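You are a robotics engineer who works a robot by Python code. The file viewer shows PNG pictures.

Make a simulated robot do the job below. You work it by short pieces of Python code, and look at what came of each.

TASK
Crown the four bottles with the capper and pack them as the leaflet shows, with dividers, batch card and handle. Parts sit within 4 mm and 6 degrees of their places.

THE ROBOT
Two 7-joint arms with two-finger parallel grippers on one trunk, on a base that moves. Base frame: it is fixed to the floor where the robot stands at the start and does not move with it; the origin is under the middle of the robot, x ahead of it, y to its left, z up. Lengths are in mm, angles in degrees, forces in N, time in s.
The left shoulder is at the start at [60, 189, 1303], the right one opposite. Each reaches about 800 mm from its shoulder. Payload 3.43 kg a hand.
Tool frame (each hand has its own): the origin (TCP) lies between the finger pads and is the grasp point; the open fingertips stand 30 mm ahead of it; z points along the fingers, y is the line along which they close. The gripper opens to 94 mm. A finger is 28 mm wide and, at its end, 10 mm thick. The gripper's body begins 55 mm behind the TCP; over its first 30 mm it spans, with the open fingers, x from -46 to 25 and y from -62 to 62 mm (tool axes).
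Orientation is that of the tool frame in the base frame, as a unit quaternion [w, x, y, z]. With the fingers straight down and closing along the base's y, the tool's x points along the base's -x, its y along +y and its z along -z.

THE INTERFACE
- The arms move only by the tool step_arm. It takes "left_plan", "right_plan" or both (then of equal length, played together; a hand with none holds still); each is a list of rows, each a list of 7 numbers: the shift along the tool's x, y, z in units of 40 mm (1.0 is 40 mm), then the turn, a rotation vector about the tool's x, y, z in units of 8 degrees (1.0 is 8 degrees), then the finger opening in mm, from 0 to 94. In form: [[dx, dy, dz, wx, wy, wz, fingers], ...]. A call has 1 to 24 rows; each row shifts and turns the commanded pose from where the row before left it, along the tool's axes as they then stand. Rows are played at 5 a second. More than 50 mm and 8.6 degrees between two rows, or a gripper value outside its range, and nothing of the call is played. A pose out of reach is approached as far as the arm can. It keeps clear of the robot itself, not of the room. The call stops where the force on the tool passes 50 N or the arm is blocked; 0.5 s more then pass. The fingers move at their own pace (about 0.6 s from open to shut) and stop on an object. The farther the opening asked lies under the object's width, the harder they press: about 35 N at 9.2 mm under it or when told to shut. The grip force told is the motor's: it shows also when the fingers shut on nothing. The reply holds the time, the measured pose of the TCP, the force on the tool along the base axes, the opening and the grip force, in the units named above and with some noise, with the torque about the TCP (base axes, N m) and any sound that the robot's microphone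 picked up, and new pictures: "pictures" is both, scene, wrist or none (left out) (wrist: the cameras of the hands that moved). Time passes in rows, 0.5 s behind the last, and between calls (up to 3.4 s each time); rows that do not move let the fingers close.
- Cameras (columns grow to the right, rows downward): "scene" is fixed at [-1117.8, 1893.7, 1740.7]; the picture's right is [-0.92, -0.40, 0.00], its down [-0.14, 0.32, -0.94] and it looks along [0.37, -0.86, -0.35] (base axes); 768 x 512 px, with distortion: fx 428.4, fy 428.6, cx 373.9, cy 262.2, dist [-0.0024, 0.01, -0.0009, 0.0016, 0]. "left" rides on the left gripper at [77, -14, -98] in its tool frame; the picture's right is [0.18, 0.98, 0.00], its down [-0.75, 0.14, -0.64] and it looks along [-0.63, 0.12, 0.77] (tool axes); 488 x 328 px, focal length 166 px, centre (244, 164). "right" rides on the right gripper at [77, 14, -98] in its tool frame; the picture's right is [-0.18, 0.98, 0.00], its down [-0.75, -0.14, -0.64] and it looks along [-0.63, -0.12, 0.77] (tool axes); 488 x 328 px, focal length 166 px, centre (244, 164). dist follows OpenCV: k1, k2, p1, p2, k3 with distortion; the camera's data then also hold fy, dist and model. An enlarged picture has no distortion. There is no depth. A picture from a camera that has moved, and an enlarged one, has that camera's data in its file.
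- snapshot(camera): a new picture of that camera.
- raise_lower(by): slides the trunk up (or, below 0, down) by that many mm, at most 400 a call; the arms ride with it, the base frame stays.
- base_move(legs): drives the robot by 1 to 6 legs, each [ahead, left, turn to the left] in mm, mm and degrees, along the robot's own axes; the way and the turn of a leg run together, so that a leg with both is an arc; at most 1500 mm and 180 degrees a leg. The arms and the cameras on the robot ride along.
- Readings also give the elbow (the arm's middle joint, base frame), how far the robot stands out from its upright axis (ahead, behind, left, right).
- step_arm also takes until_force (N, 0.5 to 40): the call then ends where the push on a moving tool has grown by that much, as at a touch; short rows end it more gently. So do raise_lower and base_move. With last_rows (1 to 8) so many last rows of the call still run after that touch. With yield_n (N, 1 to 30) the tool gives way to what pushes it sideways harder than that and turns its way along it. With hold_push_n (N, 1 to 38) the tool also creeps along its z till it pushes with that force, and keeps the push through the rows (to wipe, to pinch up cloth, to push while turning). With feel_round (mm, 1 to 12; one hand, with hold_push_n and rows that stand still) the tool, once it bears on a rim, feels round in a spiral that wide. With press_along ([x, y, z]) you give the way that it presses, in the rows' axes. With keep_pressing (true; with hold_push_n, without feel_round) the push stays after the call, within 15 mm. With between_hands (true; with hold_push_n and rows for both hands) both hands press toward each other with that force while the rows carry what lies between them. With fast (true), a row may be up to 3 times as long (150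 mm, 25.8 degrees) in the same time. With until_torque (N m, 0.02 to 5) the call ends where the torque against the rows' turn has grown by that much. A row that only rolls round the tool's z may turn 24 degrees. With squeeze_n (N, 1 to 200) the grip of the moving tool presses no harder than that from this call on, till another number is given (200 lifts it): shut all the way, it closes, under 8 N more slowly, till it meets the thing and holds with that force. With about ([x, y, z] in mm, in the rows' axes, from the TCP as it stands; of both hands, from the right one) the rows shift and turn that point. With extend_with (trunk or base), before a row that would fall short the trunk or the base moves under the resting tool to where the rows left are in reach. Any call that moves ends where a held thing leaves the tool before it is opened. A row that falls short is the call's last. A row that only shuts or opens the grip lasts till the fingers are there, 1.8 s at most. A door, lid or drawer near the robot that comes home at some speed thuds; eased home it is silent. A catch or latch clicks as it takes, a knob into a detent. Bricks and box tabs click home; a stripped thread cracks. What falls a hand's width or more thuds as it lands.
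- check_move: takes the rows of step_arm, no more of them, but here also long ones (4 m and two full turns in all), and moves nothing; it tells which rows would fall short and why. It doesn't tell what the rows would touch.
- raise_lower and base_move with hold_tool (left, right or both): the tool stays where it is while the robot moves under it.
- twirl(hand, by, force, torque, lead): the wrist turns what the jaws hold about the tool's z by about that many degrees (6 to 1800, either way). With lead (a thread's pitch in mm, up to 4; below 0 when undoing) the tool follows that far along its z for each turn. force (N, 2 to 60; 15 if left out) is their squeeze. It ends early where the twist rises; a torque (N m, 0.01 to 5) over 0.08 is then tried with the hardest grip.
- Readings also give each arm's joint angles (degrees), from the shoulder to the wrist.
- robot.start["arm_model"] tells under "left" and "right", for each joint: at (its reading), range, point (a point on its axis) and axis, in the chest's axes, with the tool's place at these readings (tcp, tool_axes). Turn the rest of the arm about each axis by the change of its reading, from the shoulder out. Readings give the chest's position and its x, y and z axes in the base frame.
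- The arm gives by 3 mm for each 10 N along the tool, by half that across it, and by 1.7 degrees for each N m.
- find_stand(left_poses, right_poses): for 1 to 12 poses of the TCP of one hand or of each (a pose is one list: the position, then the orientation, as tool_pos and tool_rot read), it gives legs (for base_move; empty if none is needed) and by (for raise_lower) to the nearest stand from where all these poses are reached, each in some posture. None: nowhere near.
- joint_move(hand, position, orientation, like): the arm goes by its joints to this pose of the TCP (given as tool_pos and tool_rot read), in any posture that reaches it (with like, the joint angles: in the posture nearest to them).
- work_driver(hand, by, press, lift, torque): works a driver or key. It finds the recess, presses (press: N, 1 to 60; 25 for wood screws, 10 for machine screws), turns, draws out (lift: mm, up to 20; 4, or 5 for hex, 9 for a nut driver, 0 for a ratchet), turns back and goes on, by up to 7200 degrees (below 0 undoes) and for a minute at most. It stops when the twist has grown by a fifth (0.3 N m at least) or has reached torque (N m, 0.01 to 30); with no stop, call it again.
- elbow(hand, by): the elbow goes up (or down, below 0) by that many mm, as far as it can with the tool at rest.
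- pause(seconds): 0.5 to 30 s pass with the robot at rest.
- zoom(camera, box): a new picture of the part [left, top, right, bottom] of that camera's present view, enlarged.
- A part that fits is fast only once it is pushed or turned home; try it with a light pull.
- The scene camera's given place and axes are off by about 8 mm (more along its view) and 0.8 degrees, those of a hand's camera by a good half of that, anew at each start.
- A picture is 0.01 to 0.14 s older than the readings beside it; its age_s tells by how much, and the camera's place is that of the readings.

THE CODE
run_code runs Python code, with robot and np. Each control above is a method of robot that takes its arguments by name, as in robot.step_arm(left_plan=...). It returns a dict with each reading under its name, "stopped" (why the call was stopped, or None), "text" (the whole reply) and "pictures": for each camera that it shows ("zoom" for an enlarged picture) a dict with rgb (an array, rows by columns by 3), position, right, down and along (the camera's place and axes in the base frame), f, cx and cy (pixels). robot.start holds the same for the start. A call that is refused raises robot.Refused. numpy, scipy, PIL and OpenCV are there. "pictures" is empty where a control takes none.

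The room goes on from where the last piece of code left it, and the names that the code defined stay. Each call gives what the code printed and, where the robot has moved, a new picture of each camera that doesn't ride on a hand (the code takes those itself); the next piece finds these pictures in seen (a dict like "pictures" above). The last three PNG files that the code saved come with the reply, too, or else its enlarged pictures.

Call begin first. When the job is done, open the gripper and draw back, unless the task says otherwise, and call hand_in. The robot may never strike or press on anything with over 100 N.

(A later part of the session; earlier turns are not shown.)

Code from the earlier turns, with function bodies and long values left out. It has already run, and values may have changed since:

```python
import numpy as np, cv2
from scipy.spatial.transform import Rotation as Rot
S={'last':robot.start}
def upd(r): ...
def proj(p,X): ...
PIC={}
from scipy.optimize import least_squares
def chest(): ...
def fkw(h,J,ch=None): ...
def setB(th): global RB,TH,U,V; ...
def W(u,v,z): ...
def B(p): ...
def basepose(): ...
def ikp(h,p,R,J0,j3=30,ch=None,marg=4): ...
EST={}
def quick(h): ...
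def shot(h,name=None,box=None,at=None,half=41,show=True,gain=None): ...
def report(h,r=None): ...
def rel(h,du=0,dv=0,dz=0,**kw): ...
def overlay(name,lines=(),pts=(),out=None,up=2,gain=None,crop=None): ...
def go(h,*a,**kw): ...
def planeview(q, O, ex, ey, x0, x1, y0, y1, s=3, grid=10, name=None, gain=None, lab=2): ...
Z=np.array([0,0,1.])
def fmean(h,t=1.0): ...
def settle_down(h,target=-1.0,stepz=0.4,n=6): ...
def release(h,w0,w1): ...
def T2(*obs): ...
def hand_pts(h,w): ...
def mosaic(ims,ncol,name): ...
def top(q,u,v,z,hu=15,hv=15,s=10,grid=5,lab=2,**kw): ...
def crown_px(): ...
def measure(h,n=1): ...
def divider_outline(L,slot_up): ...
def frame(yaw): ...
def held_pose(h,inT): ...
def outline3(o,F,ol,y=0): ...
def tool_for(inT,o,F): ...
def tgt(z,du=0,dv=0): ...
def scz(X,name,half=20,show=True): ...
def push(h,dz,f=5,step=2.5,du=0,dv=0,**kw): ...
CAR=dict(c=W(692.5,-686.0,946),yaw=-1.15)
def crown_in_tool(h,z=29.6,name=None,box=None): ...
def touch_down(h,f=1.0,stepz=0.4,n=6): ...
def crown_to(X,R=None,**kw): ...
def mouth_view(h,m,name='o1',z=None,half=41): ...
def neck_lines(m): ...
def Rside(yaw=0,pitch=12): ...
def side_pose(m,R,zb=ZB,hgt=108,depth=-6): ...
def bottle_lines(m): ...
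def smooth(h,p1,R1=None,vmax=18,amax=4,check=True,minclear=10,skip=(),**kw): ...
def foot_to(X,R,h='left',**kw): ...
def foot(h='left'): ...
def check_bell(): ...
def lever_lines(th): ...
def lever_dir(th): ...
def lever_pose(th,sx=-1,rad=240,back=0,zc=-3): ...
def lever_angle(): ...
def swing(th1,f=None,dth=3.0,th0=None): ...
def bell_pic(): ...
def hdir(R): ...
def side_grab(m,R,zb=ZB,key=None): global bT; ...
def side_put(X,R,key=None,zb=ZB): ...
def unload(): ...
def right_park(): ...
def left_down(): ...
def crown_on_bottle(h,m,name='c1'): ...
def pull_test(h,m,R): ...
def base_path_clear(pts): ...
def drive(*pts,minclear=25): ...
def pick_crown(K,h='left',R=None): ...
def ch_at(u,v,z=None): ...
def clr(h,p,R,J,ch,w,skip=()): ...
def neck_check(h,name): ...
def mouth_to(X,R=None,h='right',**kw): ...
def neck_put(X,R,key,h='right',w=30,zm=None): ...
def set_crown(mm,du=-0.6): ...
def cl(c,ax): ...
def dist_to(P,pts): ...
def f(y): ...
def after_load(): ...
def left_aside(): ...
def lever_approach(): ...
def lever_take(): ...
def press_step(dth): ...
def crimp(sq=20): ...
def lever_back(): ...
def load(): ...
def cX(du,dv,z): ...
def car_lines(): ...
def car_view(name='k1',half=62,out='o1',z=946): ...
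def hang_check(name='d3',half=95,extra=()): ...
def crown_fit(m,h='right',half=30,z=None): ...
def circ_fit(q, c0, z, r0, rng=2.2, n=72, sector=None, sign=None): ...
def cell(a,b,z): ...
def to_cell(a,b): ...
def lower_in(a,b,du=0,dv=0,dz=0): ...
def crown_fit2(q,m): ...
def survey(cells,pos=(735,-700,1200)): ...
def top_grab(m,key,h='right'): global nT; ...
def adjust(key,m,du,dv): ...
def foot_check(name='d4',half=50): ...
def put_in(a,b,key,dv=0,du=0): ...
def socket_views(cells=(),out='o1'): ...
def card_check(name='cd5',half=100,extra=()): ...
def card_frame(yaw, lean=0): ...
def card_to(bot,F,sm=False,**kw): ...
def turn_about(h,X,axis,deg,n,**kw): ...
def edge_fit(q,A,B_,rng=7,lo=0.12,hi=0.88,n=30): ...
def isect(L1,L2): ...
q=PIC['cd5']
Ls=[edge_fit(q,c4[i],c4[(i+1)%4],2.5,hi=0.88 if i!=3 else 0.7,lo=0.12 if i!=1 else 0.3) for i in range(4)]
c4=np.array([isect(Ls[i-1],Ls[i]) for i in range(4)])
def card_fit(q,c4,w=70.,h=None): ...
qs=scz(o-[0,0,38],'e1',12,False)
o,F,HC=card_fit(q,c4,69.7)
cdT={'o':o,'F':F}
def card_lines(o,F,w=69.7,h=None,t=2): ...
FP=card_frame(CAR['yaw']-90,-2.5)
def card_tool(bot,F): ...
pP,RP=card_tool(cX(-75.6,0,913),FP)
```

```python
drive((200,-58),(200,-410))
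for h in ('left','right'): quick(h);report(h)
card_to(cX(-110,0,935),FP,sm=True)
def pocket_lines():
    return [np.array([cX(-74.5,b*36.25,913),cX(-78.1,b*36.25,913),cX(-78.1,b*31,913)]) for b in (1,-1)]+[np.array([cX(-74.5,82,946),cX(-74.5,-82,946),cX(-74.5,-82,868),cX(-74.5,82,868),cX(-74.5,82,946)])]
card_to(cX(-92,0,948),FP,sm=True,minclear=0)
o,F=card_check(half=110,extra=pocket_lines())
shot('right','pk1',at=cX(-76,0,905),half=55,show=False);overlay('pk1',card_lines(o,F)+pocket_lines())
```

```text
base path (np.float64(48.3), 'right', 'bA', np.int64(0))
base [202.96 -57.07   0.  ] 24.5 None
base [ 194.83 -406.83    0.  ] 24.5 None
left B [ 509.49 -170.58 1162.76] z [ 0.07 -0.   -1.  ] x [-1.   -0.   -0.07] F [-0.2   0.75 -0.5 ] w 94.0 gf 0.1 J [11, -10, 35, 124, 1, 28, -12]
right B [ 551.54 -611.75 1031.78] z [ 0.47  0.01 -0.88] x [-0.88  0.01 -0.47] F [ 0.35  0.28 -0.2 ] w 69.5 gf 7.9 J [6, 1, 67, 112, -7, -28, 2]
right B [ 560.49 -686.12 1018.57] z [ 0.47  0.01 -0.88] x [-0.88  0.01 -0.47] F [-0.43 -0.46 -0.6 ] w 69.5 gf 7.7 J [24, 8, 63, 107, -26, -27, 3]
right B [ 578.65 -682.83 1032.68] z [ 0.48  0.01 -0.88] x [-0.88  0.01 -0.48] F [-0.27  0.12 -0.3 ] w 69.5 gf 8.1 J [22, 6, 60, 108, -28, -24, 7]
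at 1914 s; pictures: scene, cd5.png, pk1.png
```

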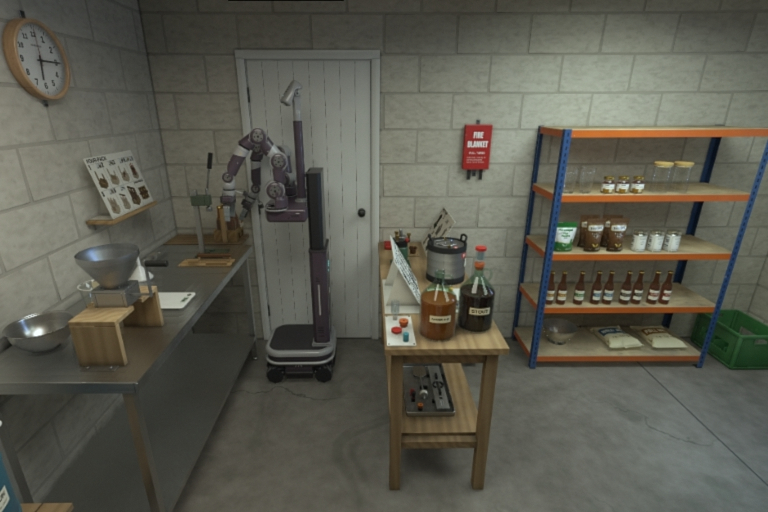

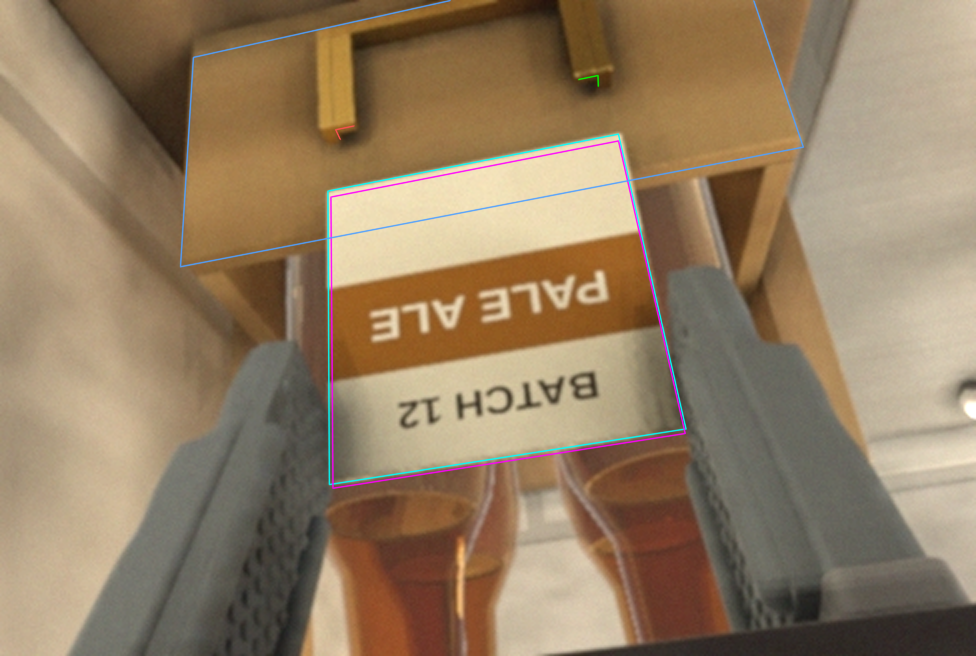

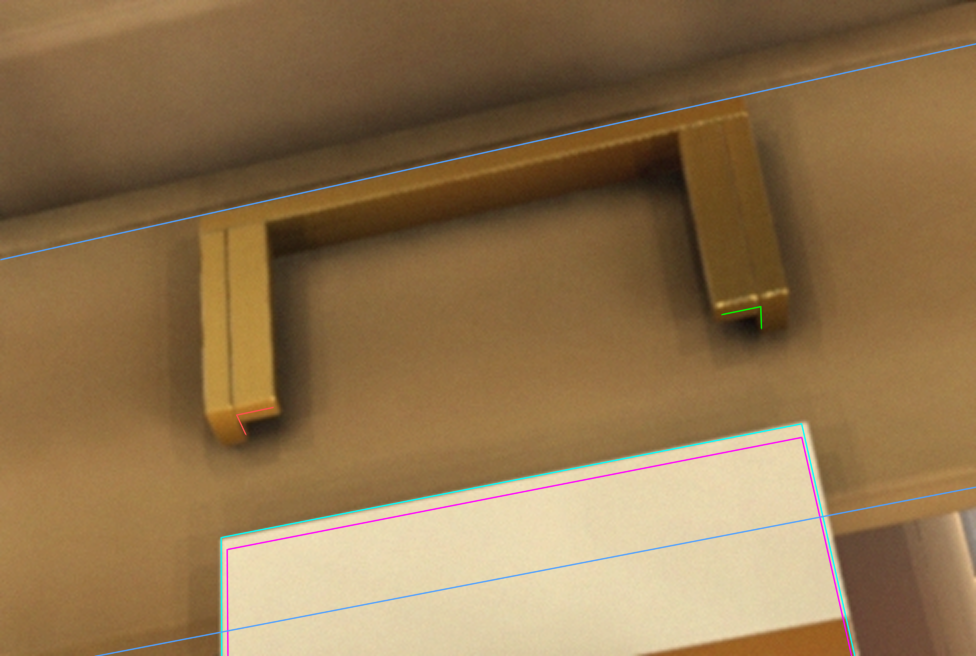

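```python
def refit(half=80):
    global cdT,HC
    measure('right');o,F=held_pose('right',cdT);q=shot('right','cd5',at=o-F[:,2]*35,half=half,show=False)
    c4=proj(q,card_lines(o,F)[0][:4])
    Ls=[edge_fit(q,c4[i],c4[(i+1)%4],3,hi=0.9 if i!=3 else 0.7,lo=0.1 if i!=1 else 0.3) for i in range(4)];c4=np.array([isect(Ls[i-1],Ls[i]) for i in range(4)])
    o,F,HC=card_fit(q,c4,70.);cdT={'o':o,'F':F}
refit()
card_to(cX(-84,0,924),FP,step=8,check=False)
card_to(cX(-80,0,921),FP,fine=1)
o,F=held_pose('right',cdT);measure('right');o,F=held_pose('right',cdT)
shot('right','pk1',at=cX(-76,0,915),half=50,show=False);overlay('pk1',card_lines(o,F)+pocket_lines())
scz(cX(-76,0,950),'e1',12)
```

```text
o [-11.12   0.    14.77] rot [-0.41 -0.8  -0.32] h 76.85 res 0.24 bot [21.6  -0.64 84.3 ]
right B [ 588.26 -683.72 1008.68] z [ 0.46  0.   -0.89] x [-0.89  0.01 -0.46] F [-0.39  0.84 -0.9 ] w 69.5 gf 7.7 J [20, 12, 61, 102, -25, -23, 6]
right B [ 592.26 -683.8  1005.68] z [ 0.46  0.   -0.89] x [-0.89  0.01 -0.46] F [-1.03 -0.08  0.5 ] w 69.5 gf 8.7 J [20, 12, 61, 101, -25, -23, 6]
at 1918 s; pictures: scene, pk1.png, e1.png
```

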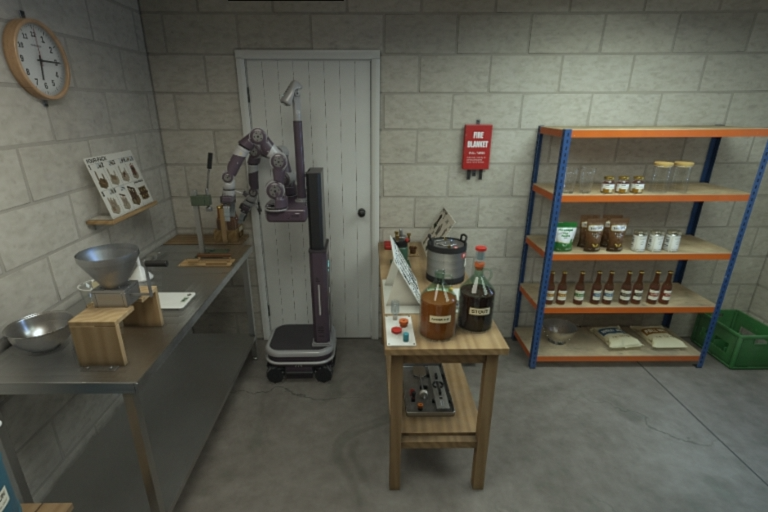

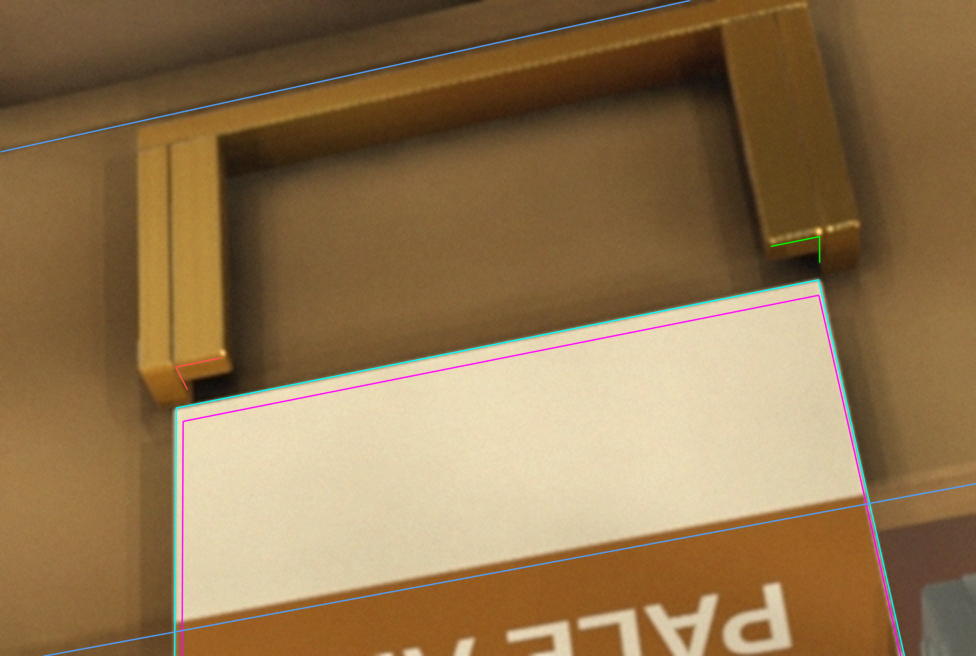

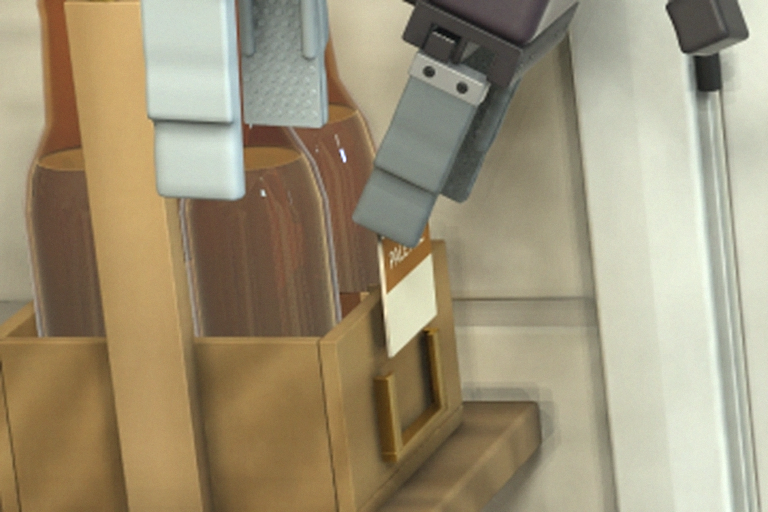

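```python
f0=fmean('right',1.5);print(f0)
rel('right',du=2.4,n=3,verbose=False)
for i in range(8):
    f=fmean('right',1.0)-f0;print(i,f)
    if f[0]<-0.45:break
    rel('right',du=0.6,n=1,verbose=False)
def pk_pic():
    measure('right');o,F=held_pose('right',cdT);b=frame(CAR['yaw']).T@(o-F[:,2]*HC-cX(0,0,0));print('card foot in carrier frame',b.round(1))
    shot('right','pk1',at=cX(-76,0,915),half=50,show=False);overlay('pk1',card_lines(o,F)+pocket_lines())
    ims=[]
    for s in (1,-1):
        q=shot('right','pk2',at=cX(-76,s*35,915),half=14,show=False)
        ims.append(planeview(q,cX(-76.5,0,0),-frame(CAR['yaw'])[:,1],Z,-s*36-12,-s*36+12,902,926,20,2))
    mosaic(ims,2,'o1')
pk_pic()
```

```text
[-0.1  -0.04 -0.24]
0 [-0.09  0.24 -0.01]
1 [ 0.05  0.25 -0.1 ]
2 [0.15 0.3  0.38]
3 [0.06 0.13 0.39]
4 [-0.16 -0.06  0.41]
5 [0.09 0.31 0.19]
6 [-0.95  0.13  0.16]
card foot in carrier frame [-75.4  -0.8 921.6]
at 1930 s; pictures: scene, pk1.png, o1.png
```

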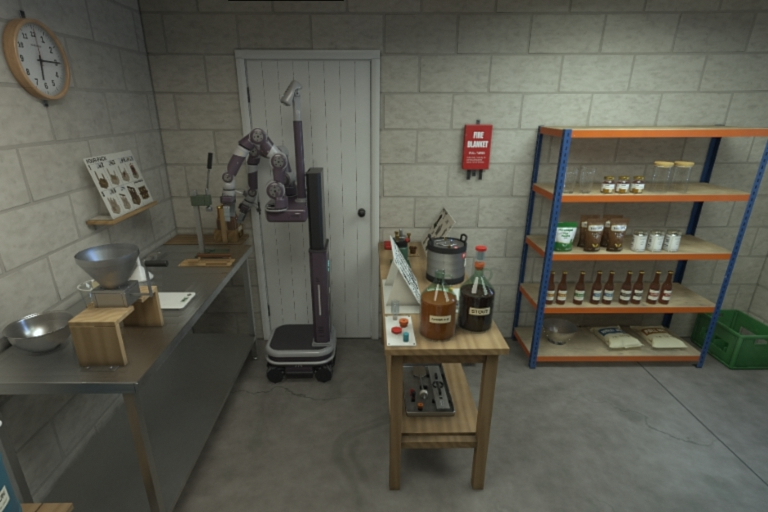

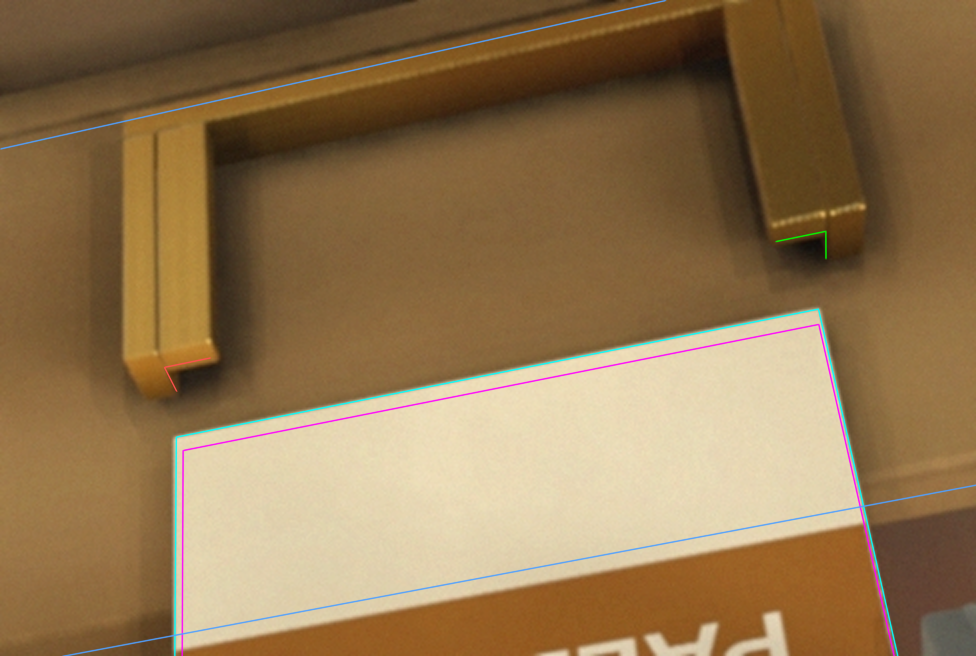

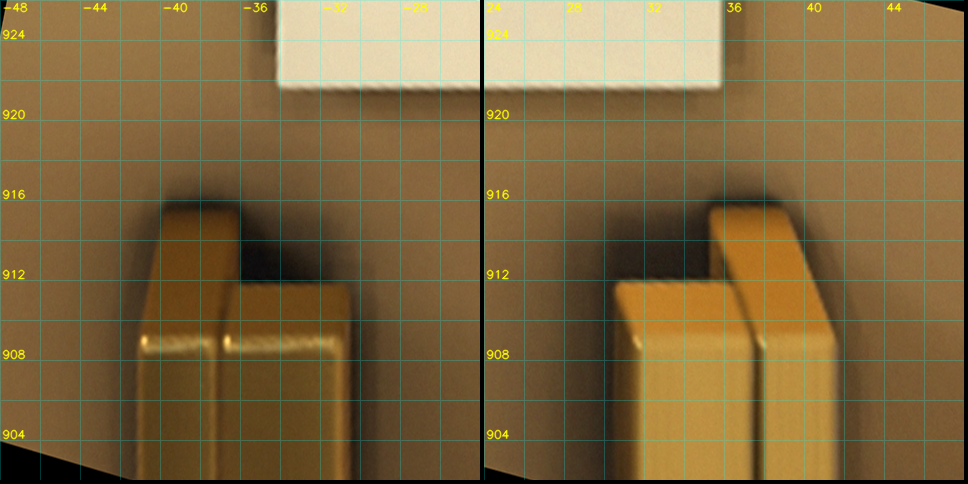

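```python
rel('right',dv=1.0,du=-0.1,dz=-5.5,n=5,verbose=False);print(fmean('right',1)-f0);pk_pic()
```

```text
[-0.26 -0.01 -0.16]
card foot in carrier frame [-74.4  -1.  914.1]
at 1933 s; pictures: scene, pk1.png, o1.png
```

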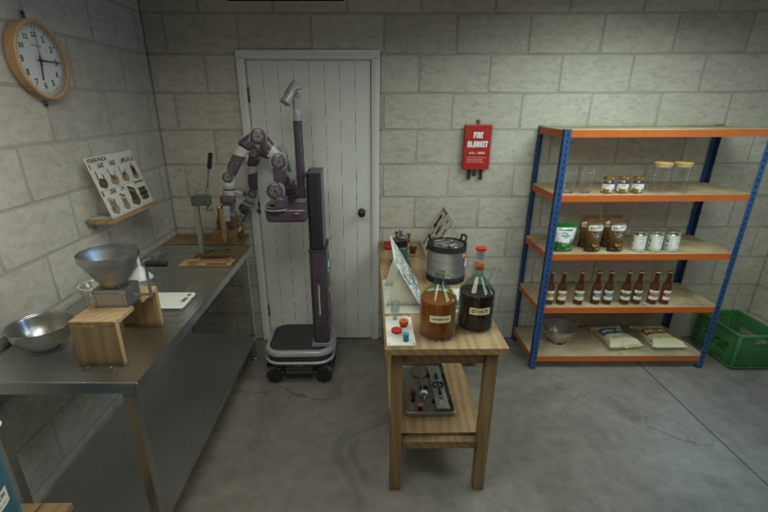

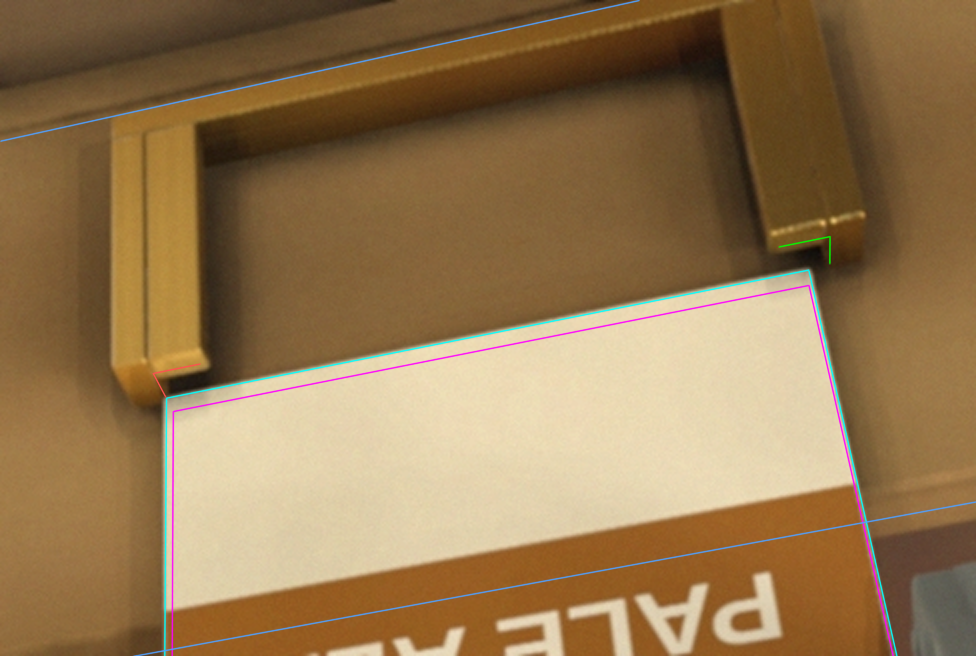

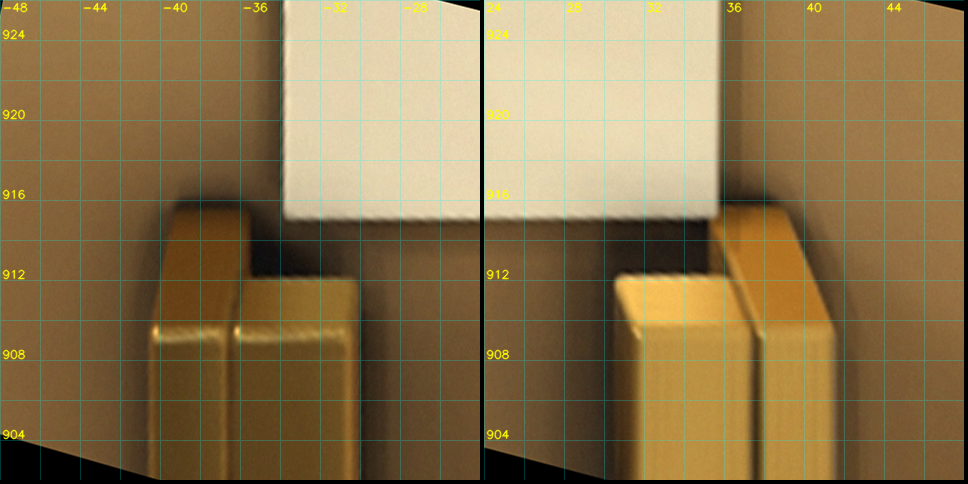

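```python
rel('right',dv=0.9,n=2,verbose=False);print(fmean('right',1)-f0);pk_pic()
```

```text
[-0.16 -0.09  0.06]
card foot in carrier frame [-74.4  -1.  914.1]
at 1935 s; pictures: scene, pk1.png, o1.png
```

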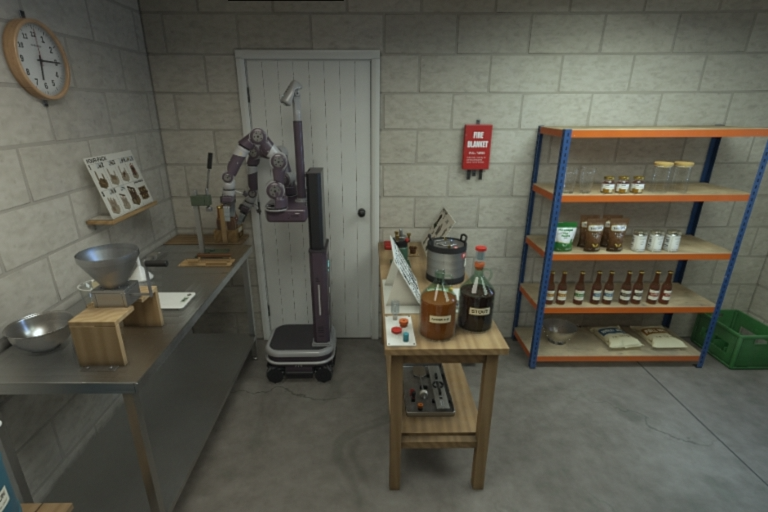

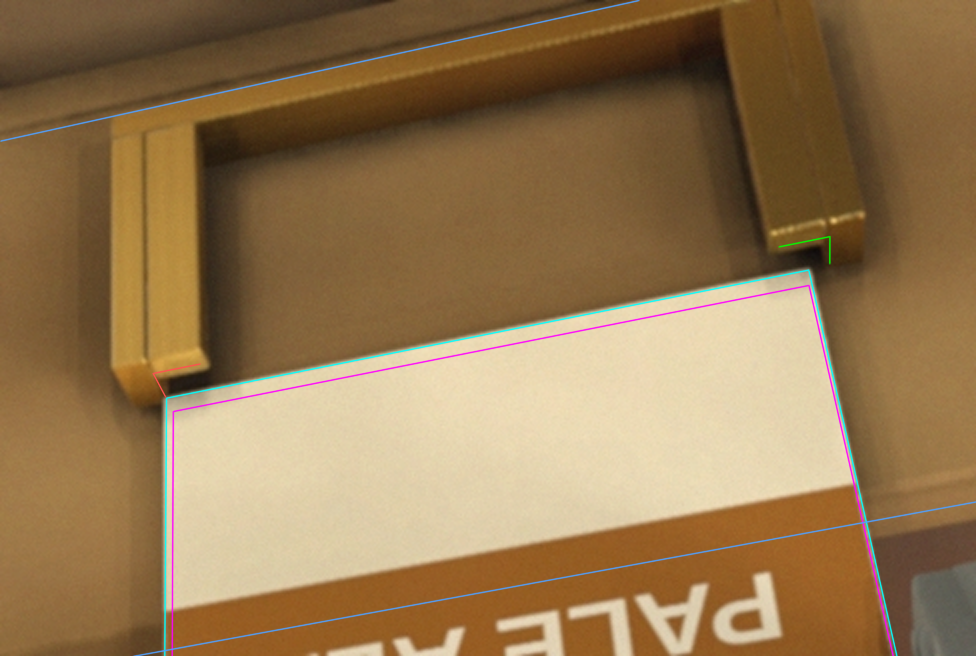

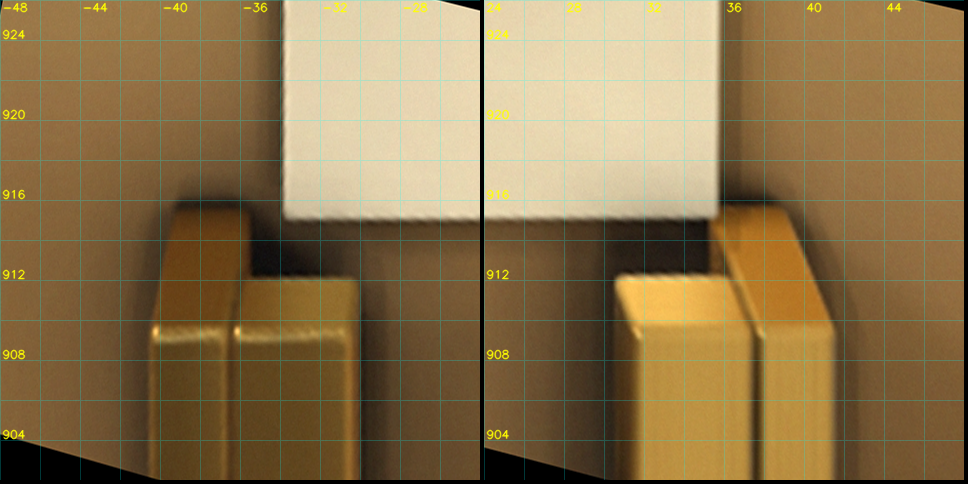

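```python
rel('right',dv=0.8,n=2,verbose=False);print(fmean('right',1)-f0);pk_pic()
```

```text
[-0.17  0.    0.43]
card foot in carrier frame [-75.8   0.8 914.9]
at 1937 s; pictures: scene, pk1.png, o1.png
```

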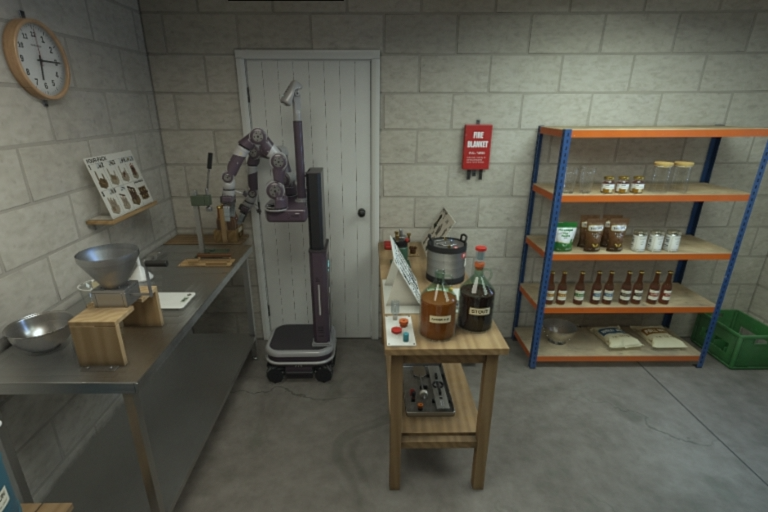

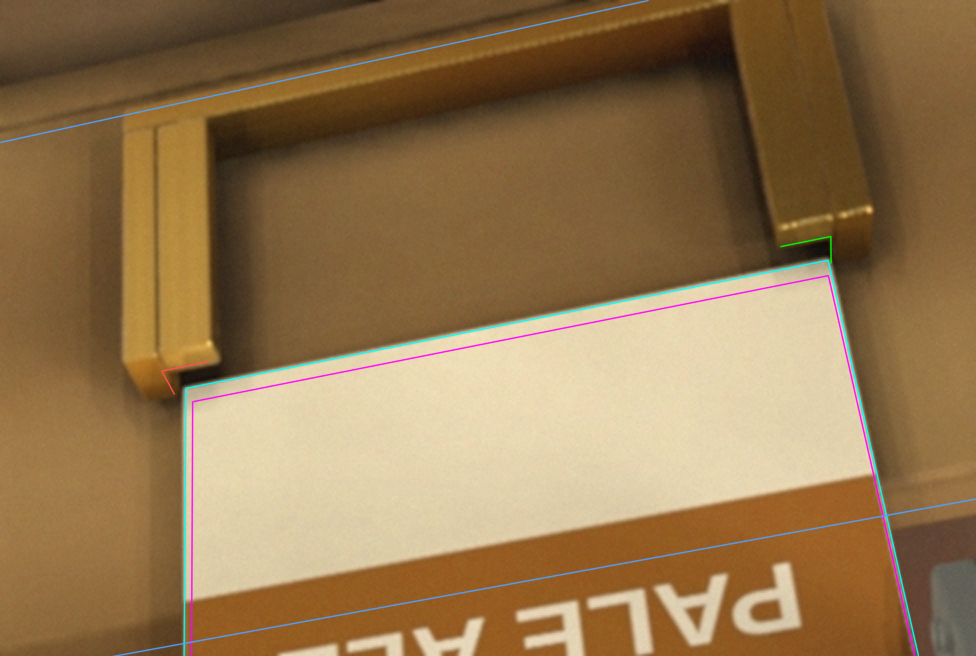

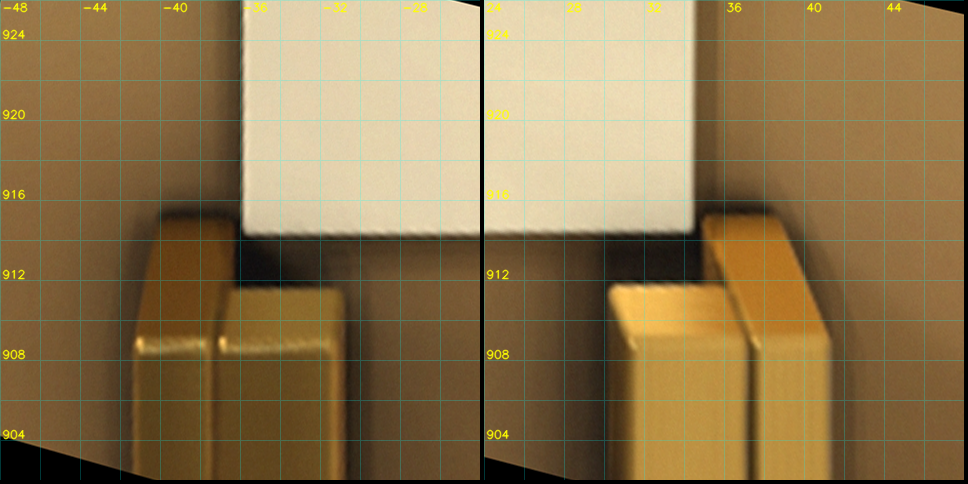

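```python
rel('right',du=0.4,n=1,verbose=False);print(fmean('right',1)-f0)
push('right',-6,2,1.0);pk_pic()
```

```text
[-0.45  0.11 -0.39]
moved [ 0.28 -0.09 -0.47] now [ 597.24 -683.17  999.1 ] F [-0.21  0.14 -0.28] T [-0.01  0.02 -0.01] | stopped in row 4 (right hand): the force on the tool changed []
card foot in carrier frame [-75.1   0.8 914.4]
at 1941 s; pictures: scene, pk1.png, o1.png
```

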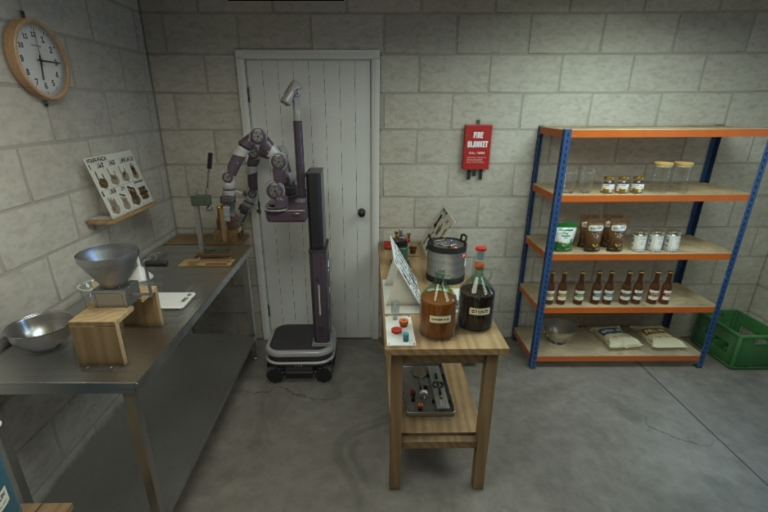

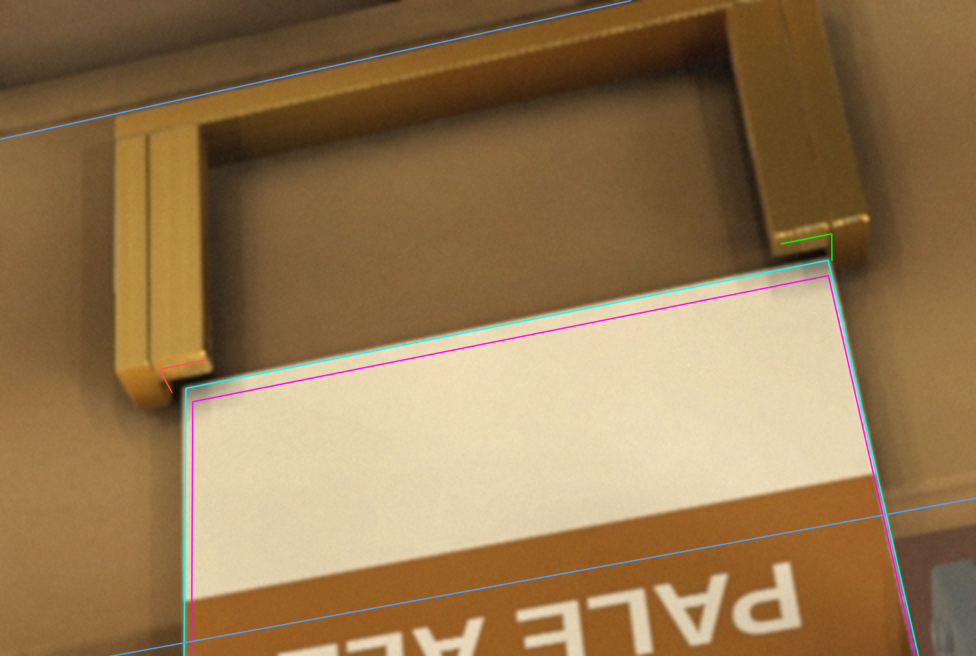

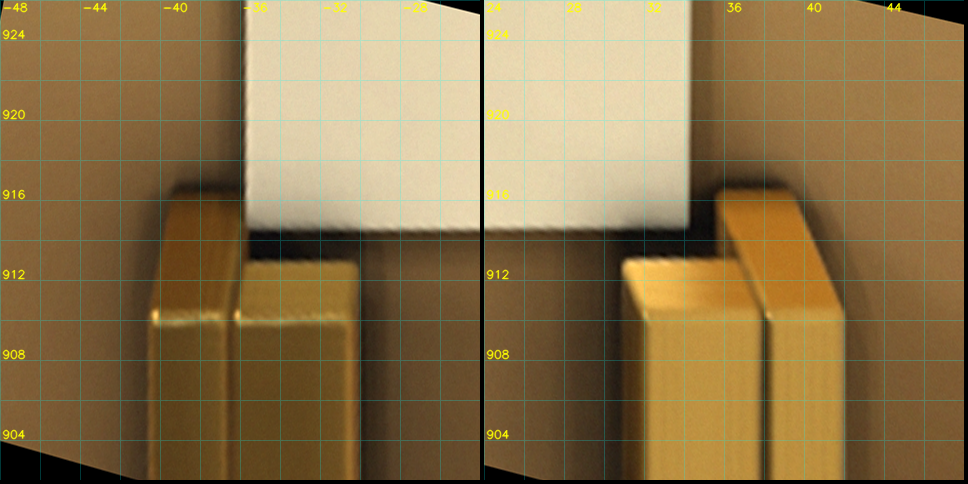

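```python
rel('right',dv=-1.5,dz=0.3,n=3,verbose=False);print(fmean('right',1)-f0);pk_pic()
```

```text
[0.15 0.06 0.5 ]
card foot in carrier frame [-74.8  -0.2 915.2]
at 1944 s; pictures: scene, pk1.png, o1.png
```

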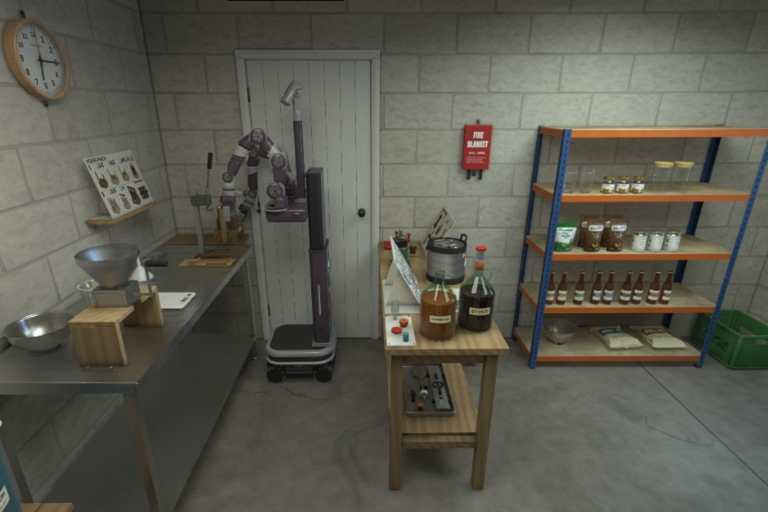

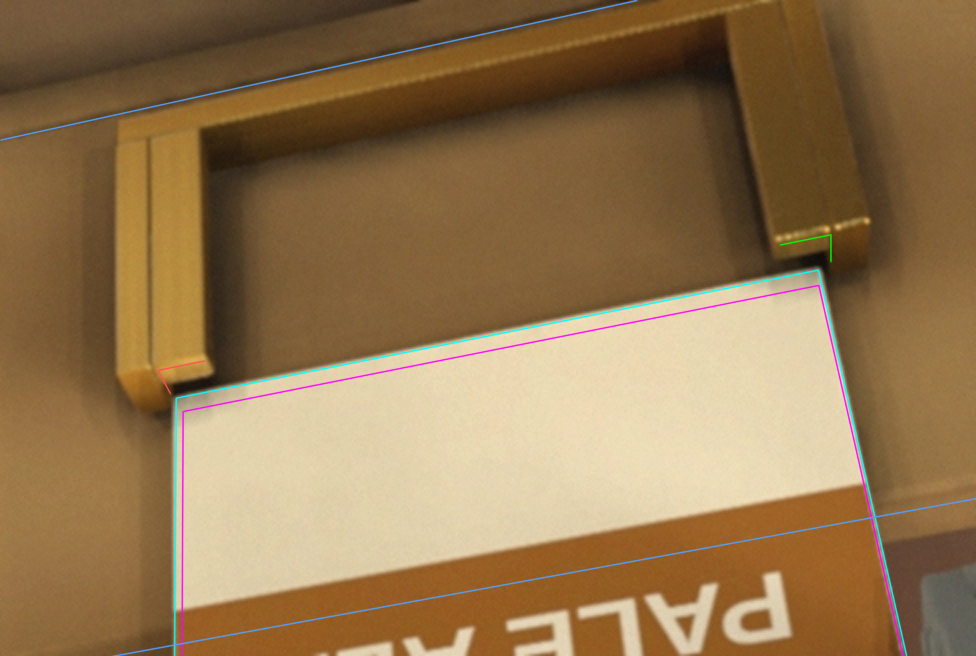

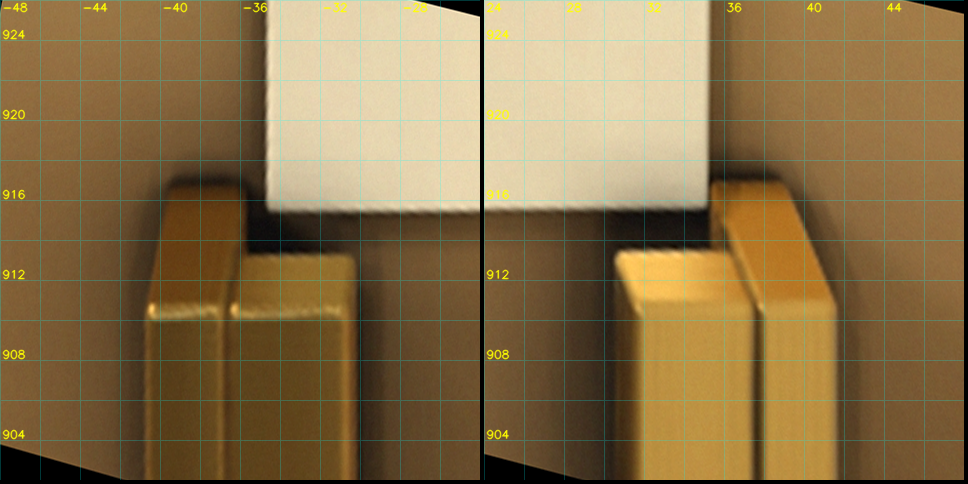

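```python
push('right',-7,2,1.0,du=0.2,dv=0.2);pk_pic()
```

```text
moved [ 0.46 -0.82 -7.48] now [ 597.85 -684.98  992.35] F [-0.03  0.13 -0.22] T [0.02 0.   0.02] |  []
card foot in carrier frame [-74.5  -1.  907.6]
at 1947 s; pictures: scene, pk1.png, o1.png
```

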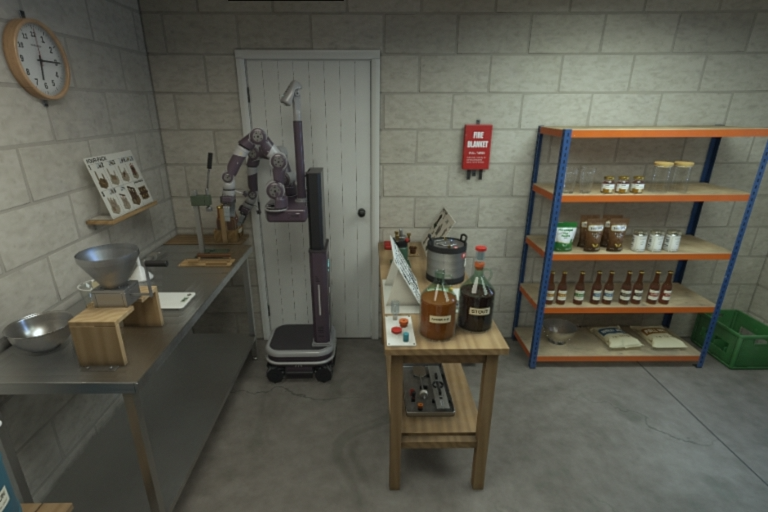

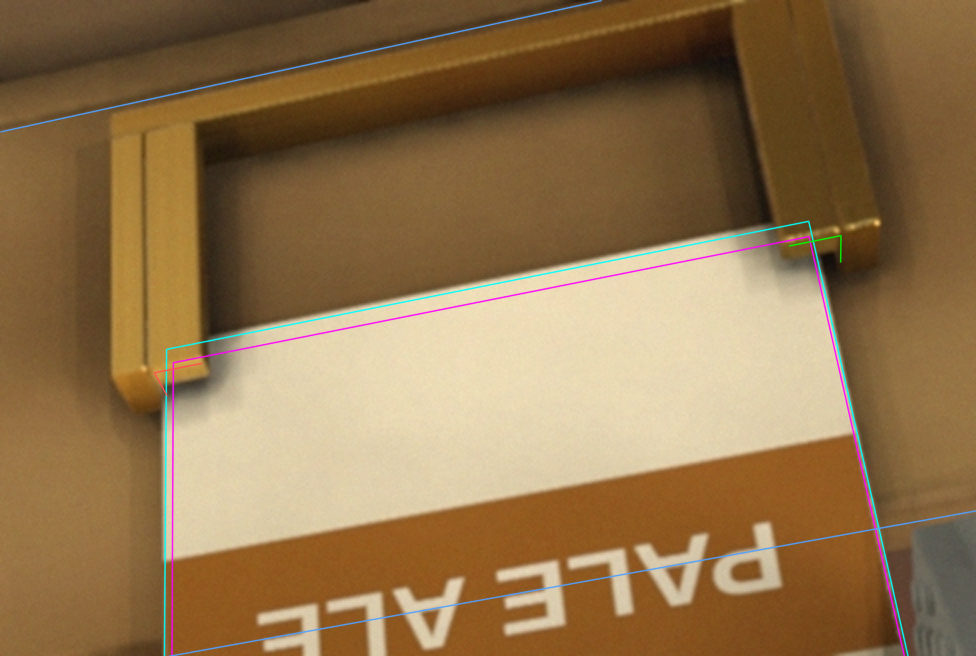

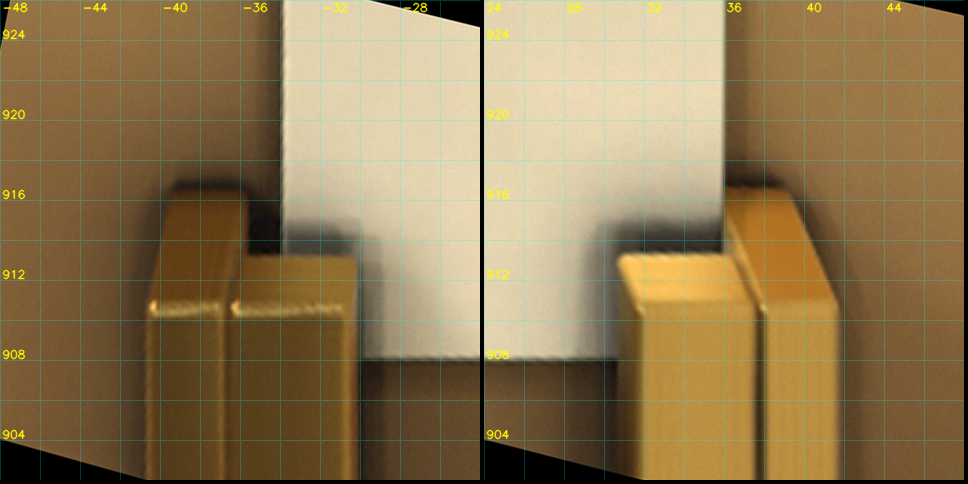

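```python
push('right',-20,2.5,1.5,dv=0.6,du=-0.2)
measure('right');o,F=held_pose('right',cdT);print(frame(CAR['yaw']).T@(o-F[:,2]*HC-cX(0,0,0)))
shot('right','pk1',at=cX(-76,0,915),half=75,show=False);overlay('pk1',card_lines(o,F)+pocket_lines())
scz(cX(-76,0,940),'e1',10)
```

```text
moved [ -1.01   0.99 -23.38] now [ 596.84 -683.98  968.97] F [ 0.52  0.12 -0.08] T [-0.02  0.02 -0.03] |  []
[-75.51  -0.02 884.3 ]
at 1951 s; pictures: scene, pk1.png, e1.png
```

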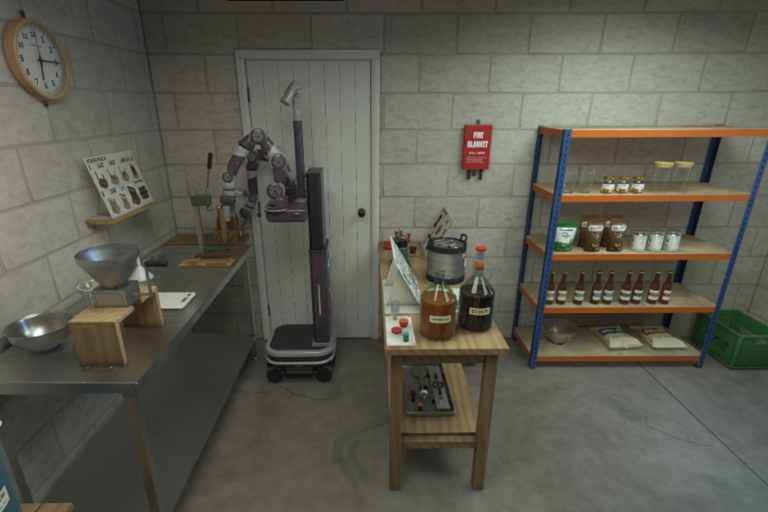

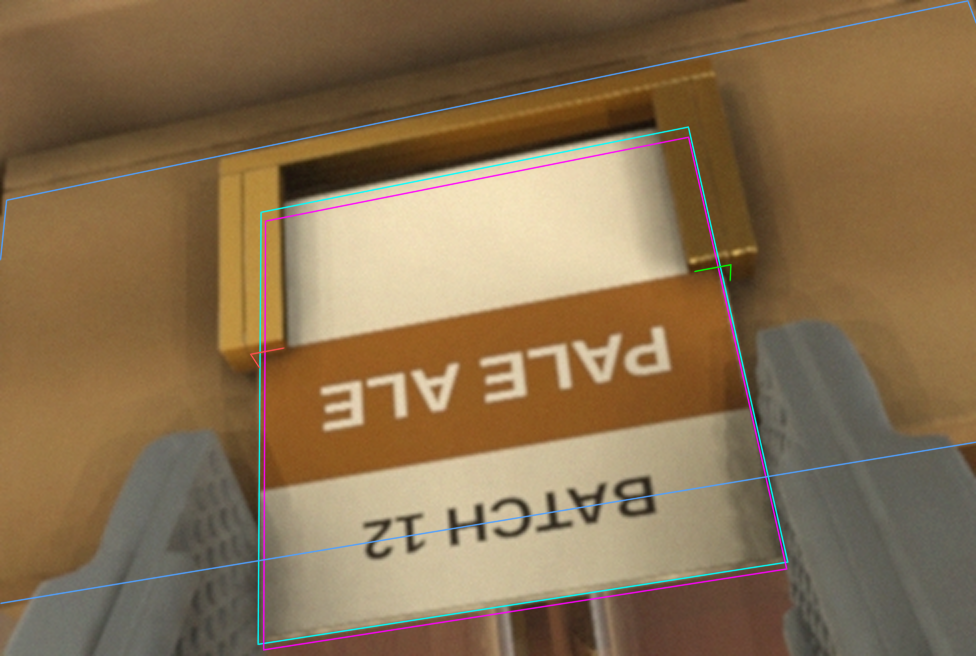

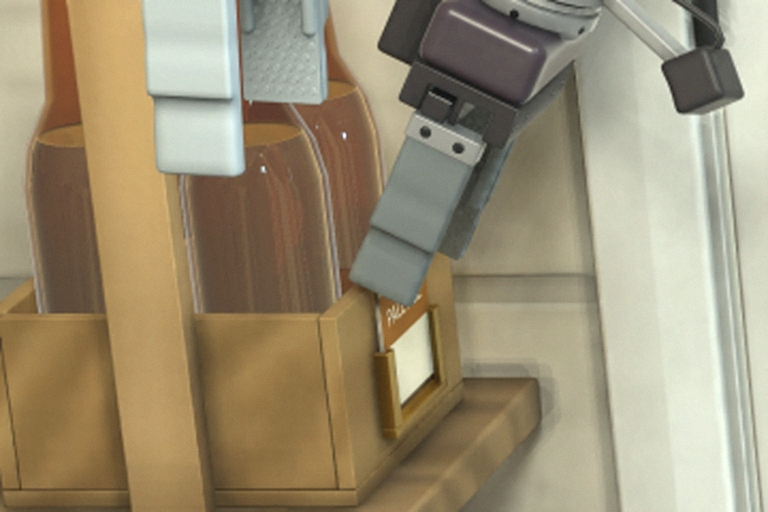

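```python
rel('right',du=1.5,dz=0.5,n=3,verbose=False);print(fmean('right',1)-f0)
release('right',70,88)
R=EST['right'][1];go('right',EST['right'][0]-R[:,2]*30+W(-10,0,0),step=10,check=False)
measure('right');q=shot('right','pk3',at=cX(-76,0,915),half=70,show=False)
F0=card_frame(CAR['yaw']-90);overlay('pk3',card_lines(cX(-75.8,0,879+HC),F0)+pocket_lines())
scz(cX(-76,0,925),'e1',9)
```

```text
[-1.28  0.15 -0.51]
released w 87.5 [-0.27  0.12 -0.2 ] None []
right B [ 574.4  -684.49  996.14] z [ 0.47 -0.   -0.88] x [-0.88  0.01 -0.47] F [-0.94 -0.12  0.2 ] w 87.5 gf 0.0 J [22, 12, 64, 102, -22, -27, 1]
at 1956 s; pictures: scene, pk3.png, e1.png
```

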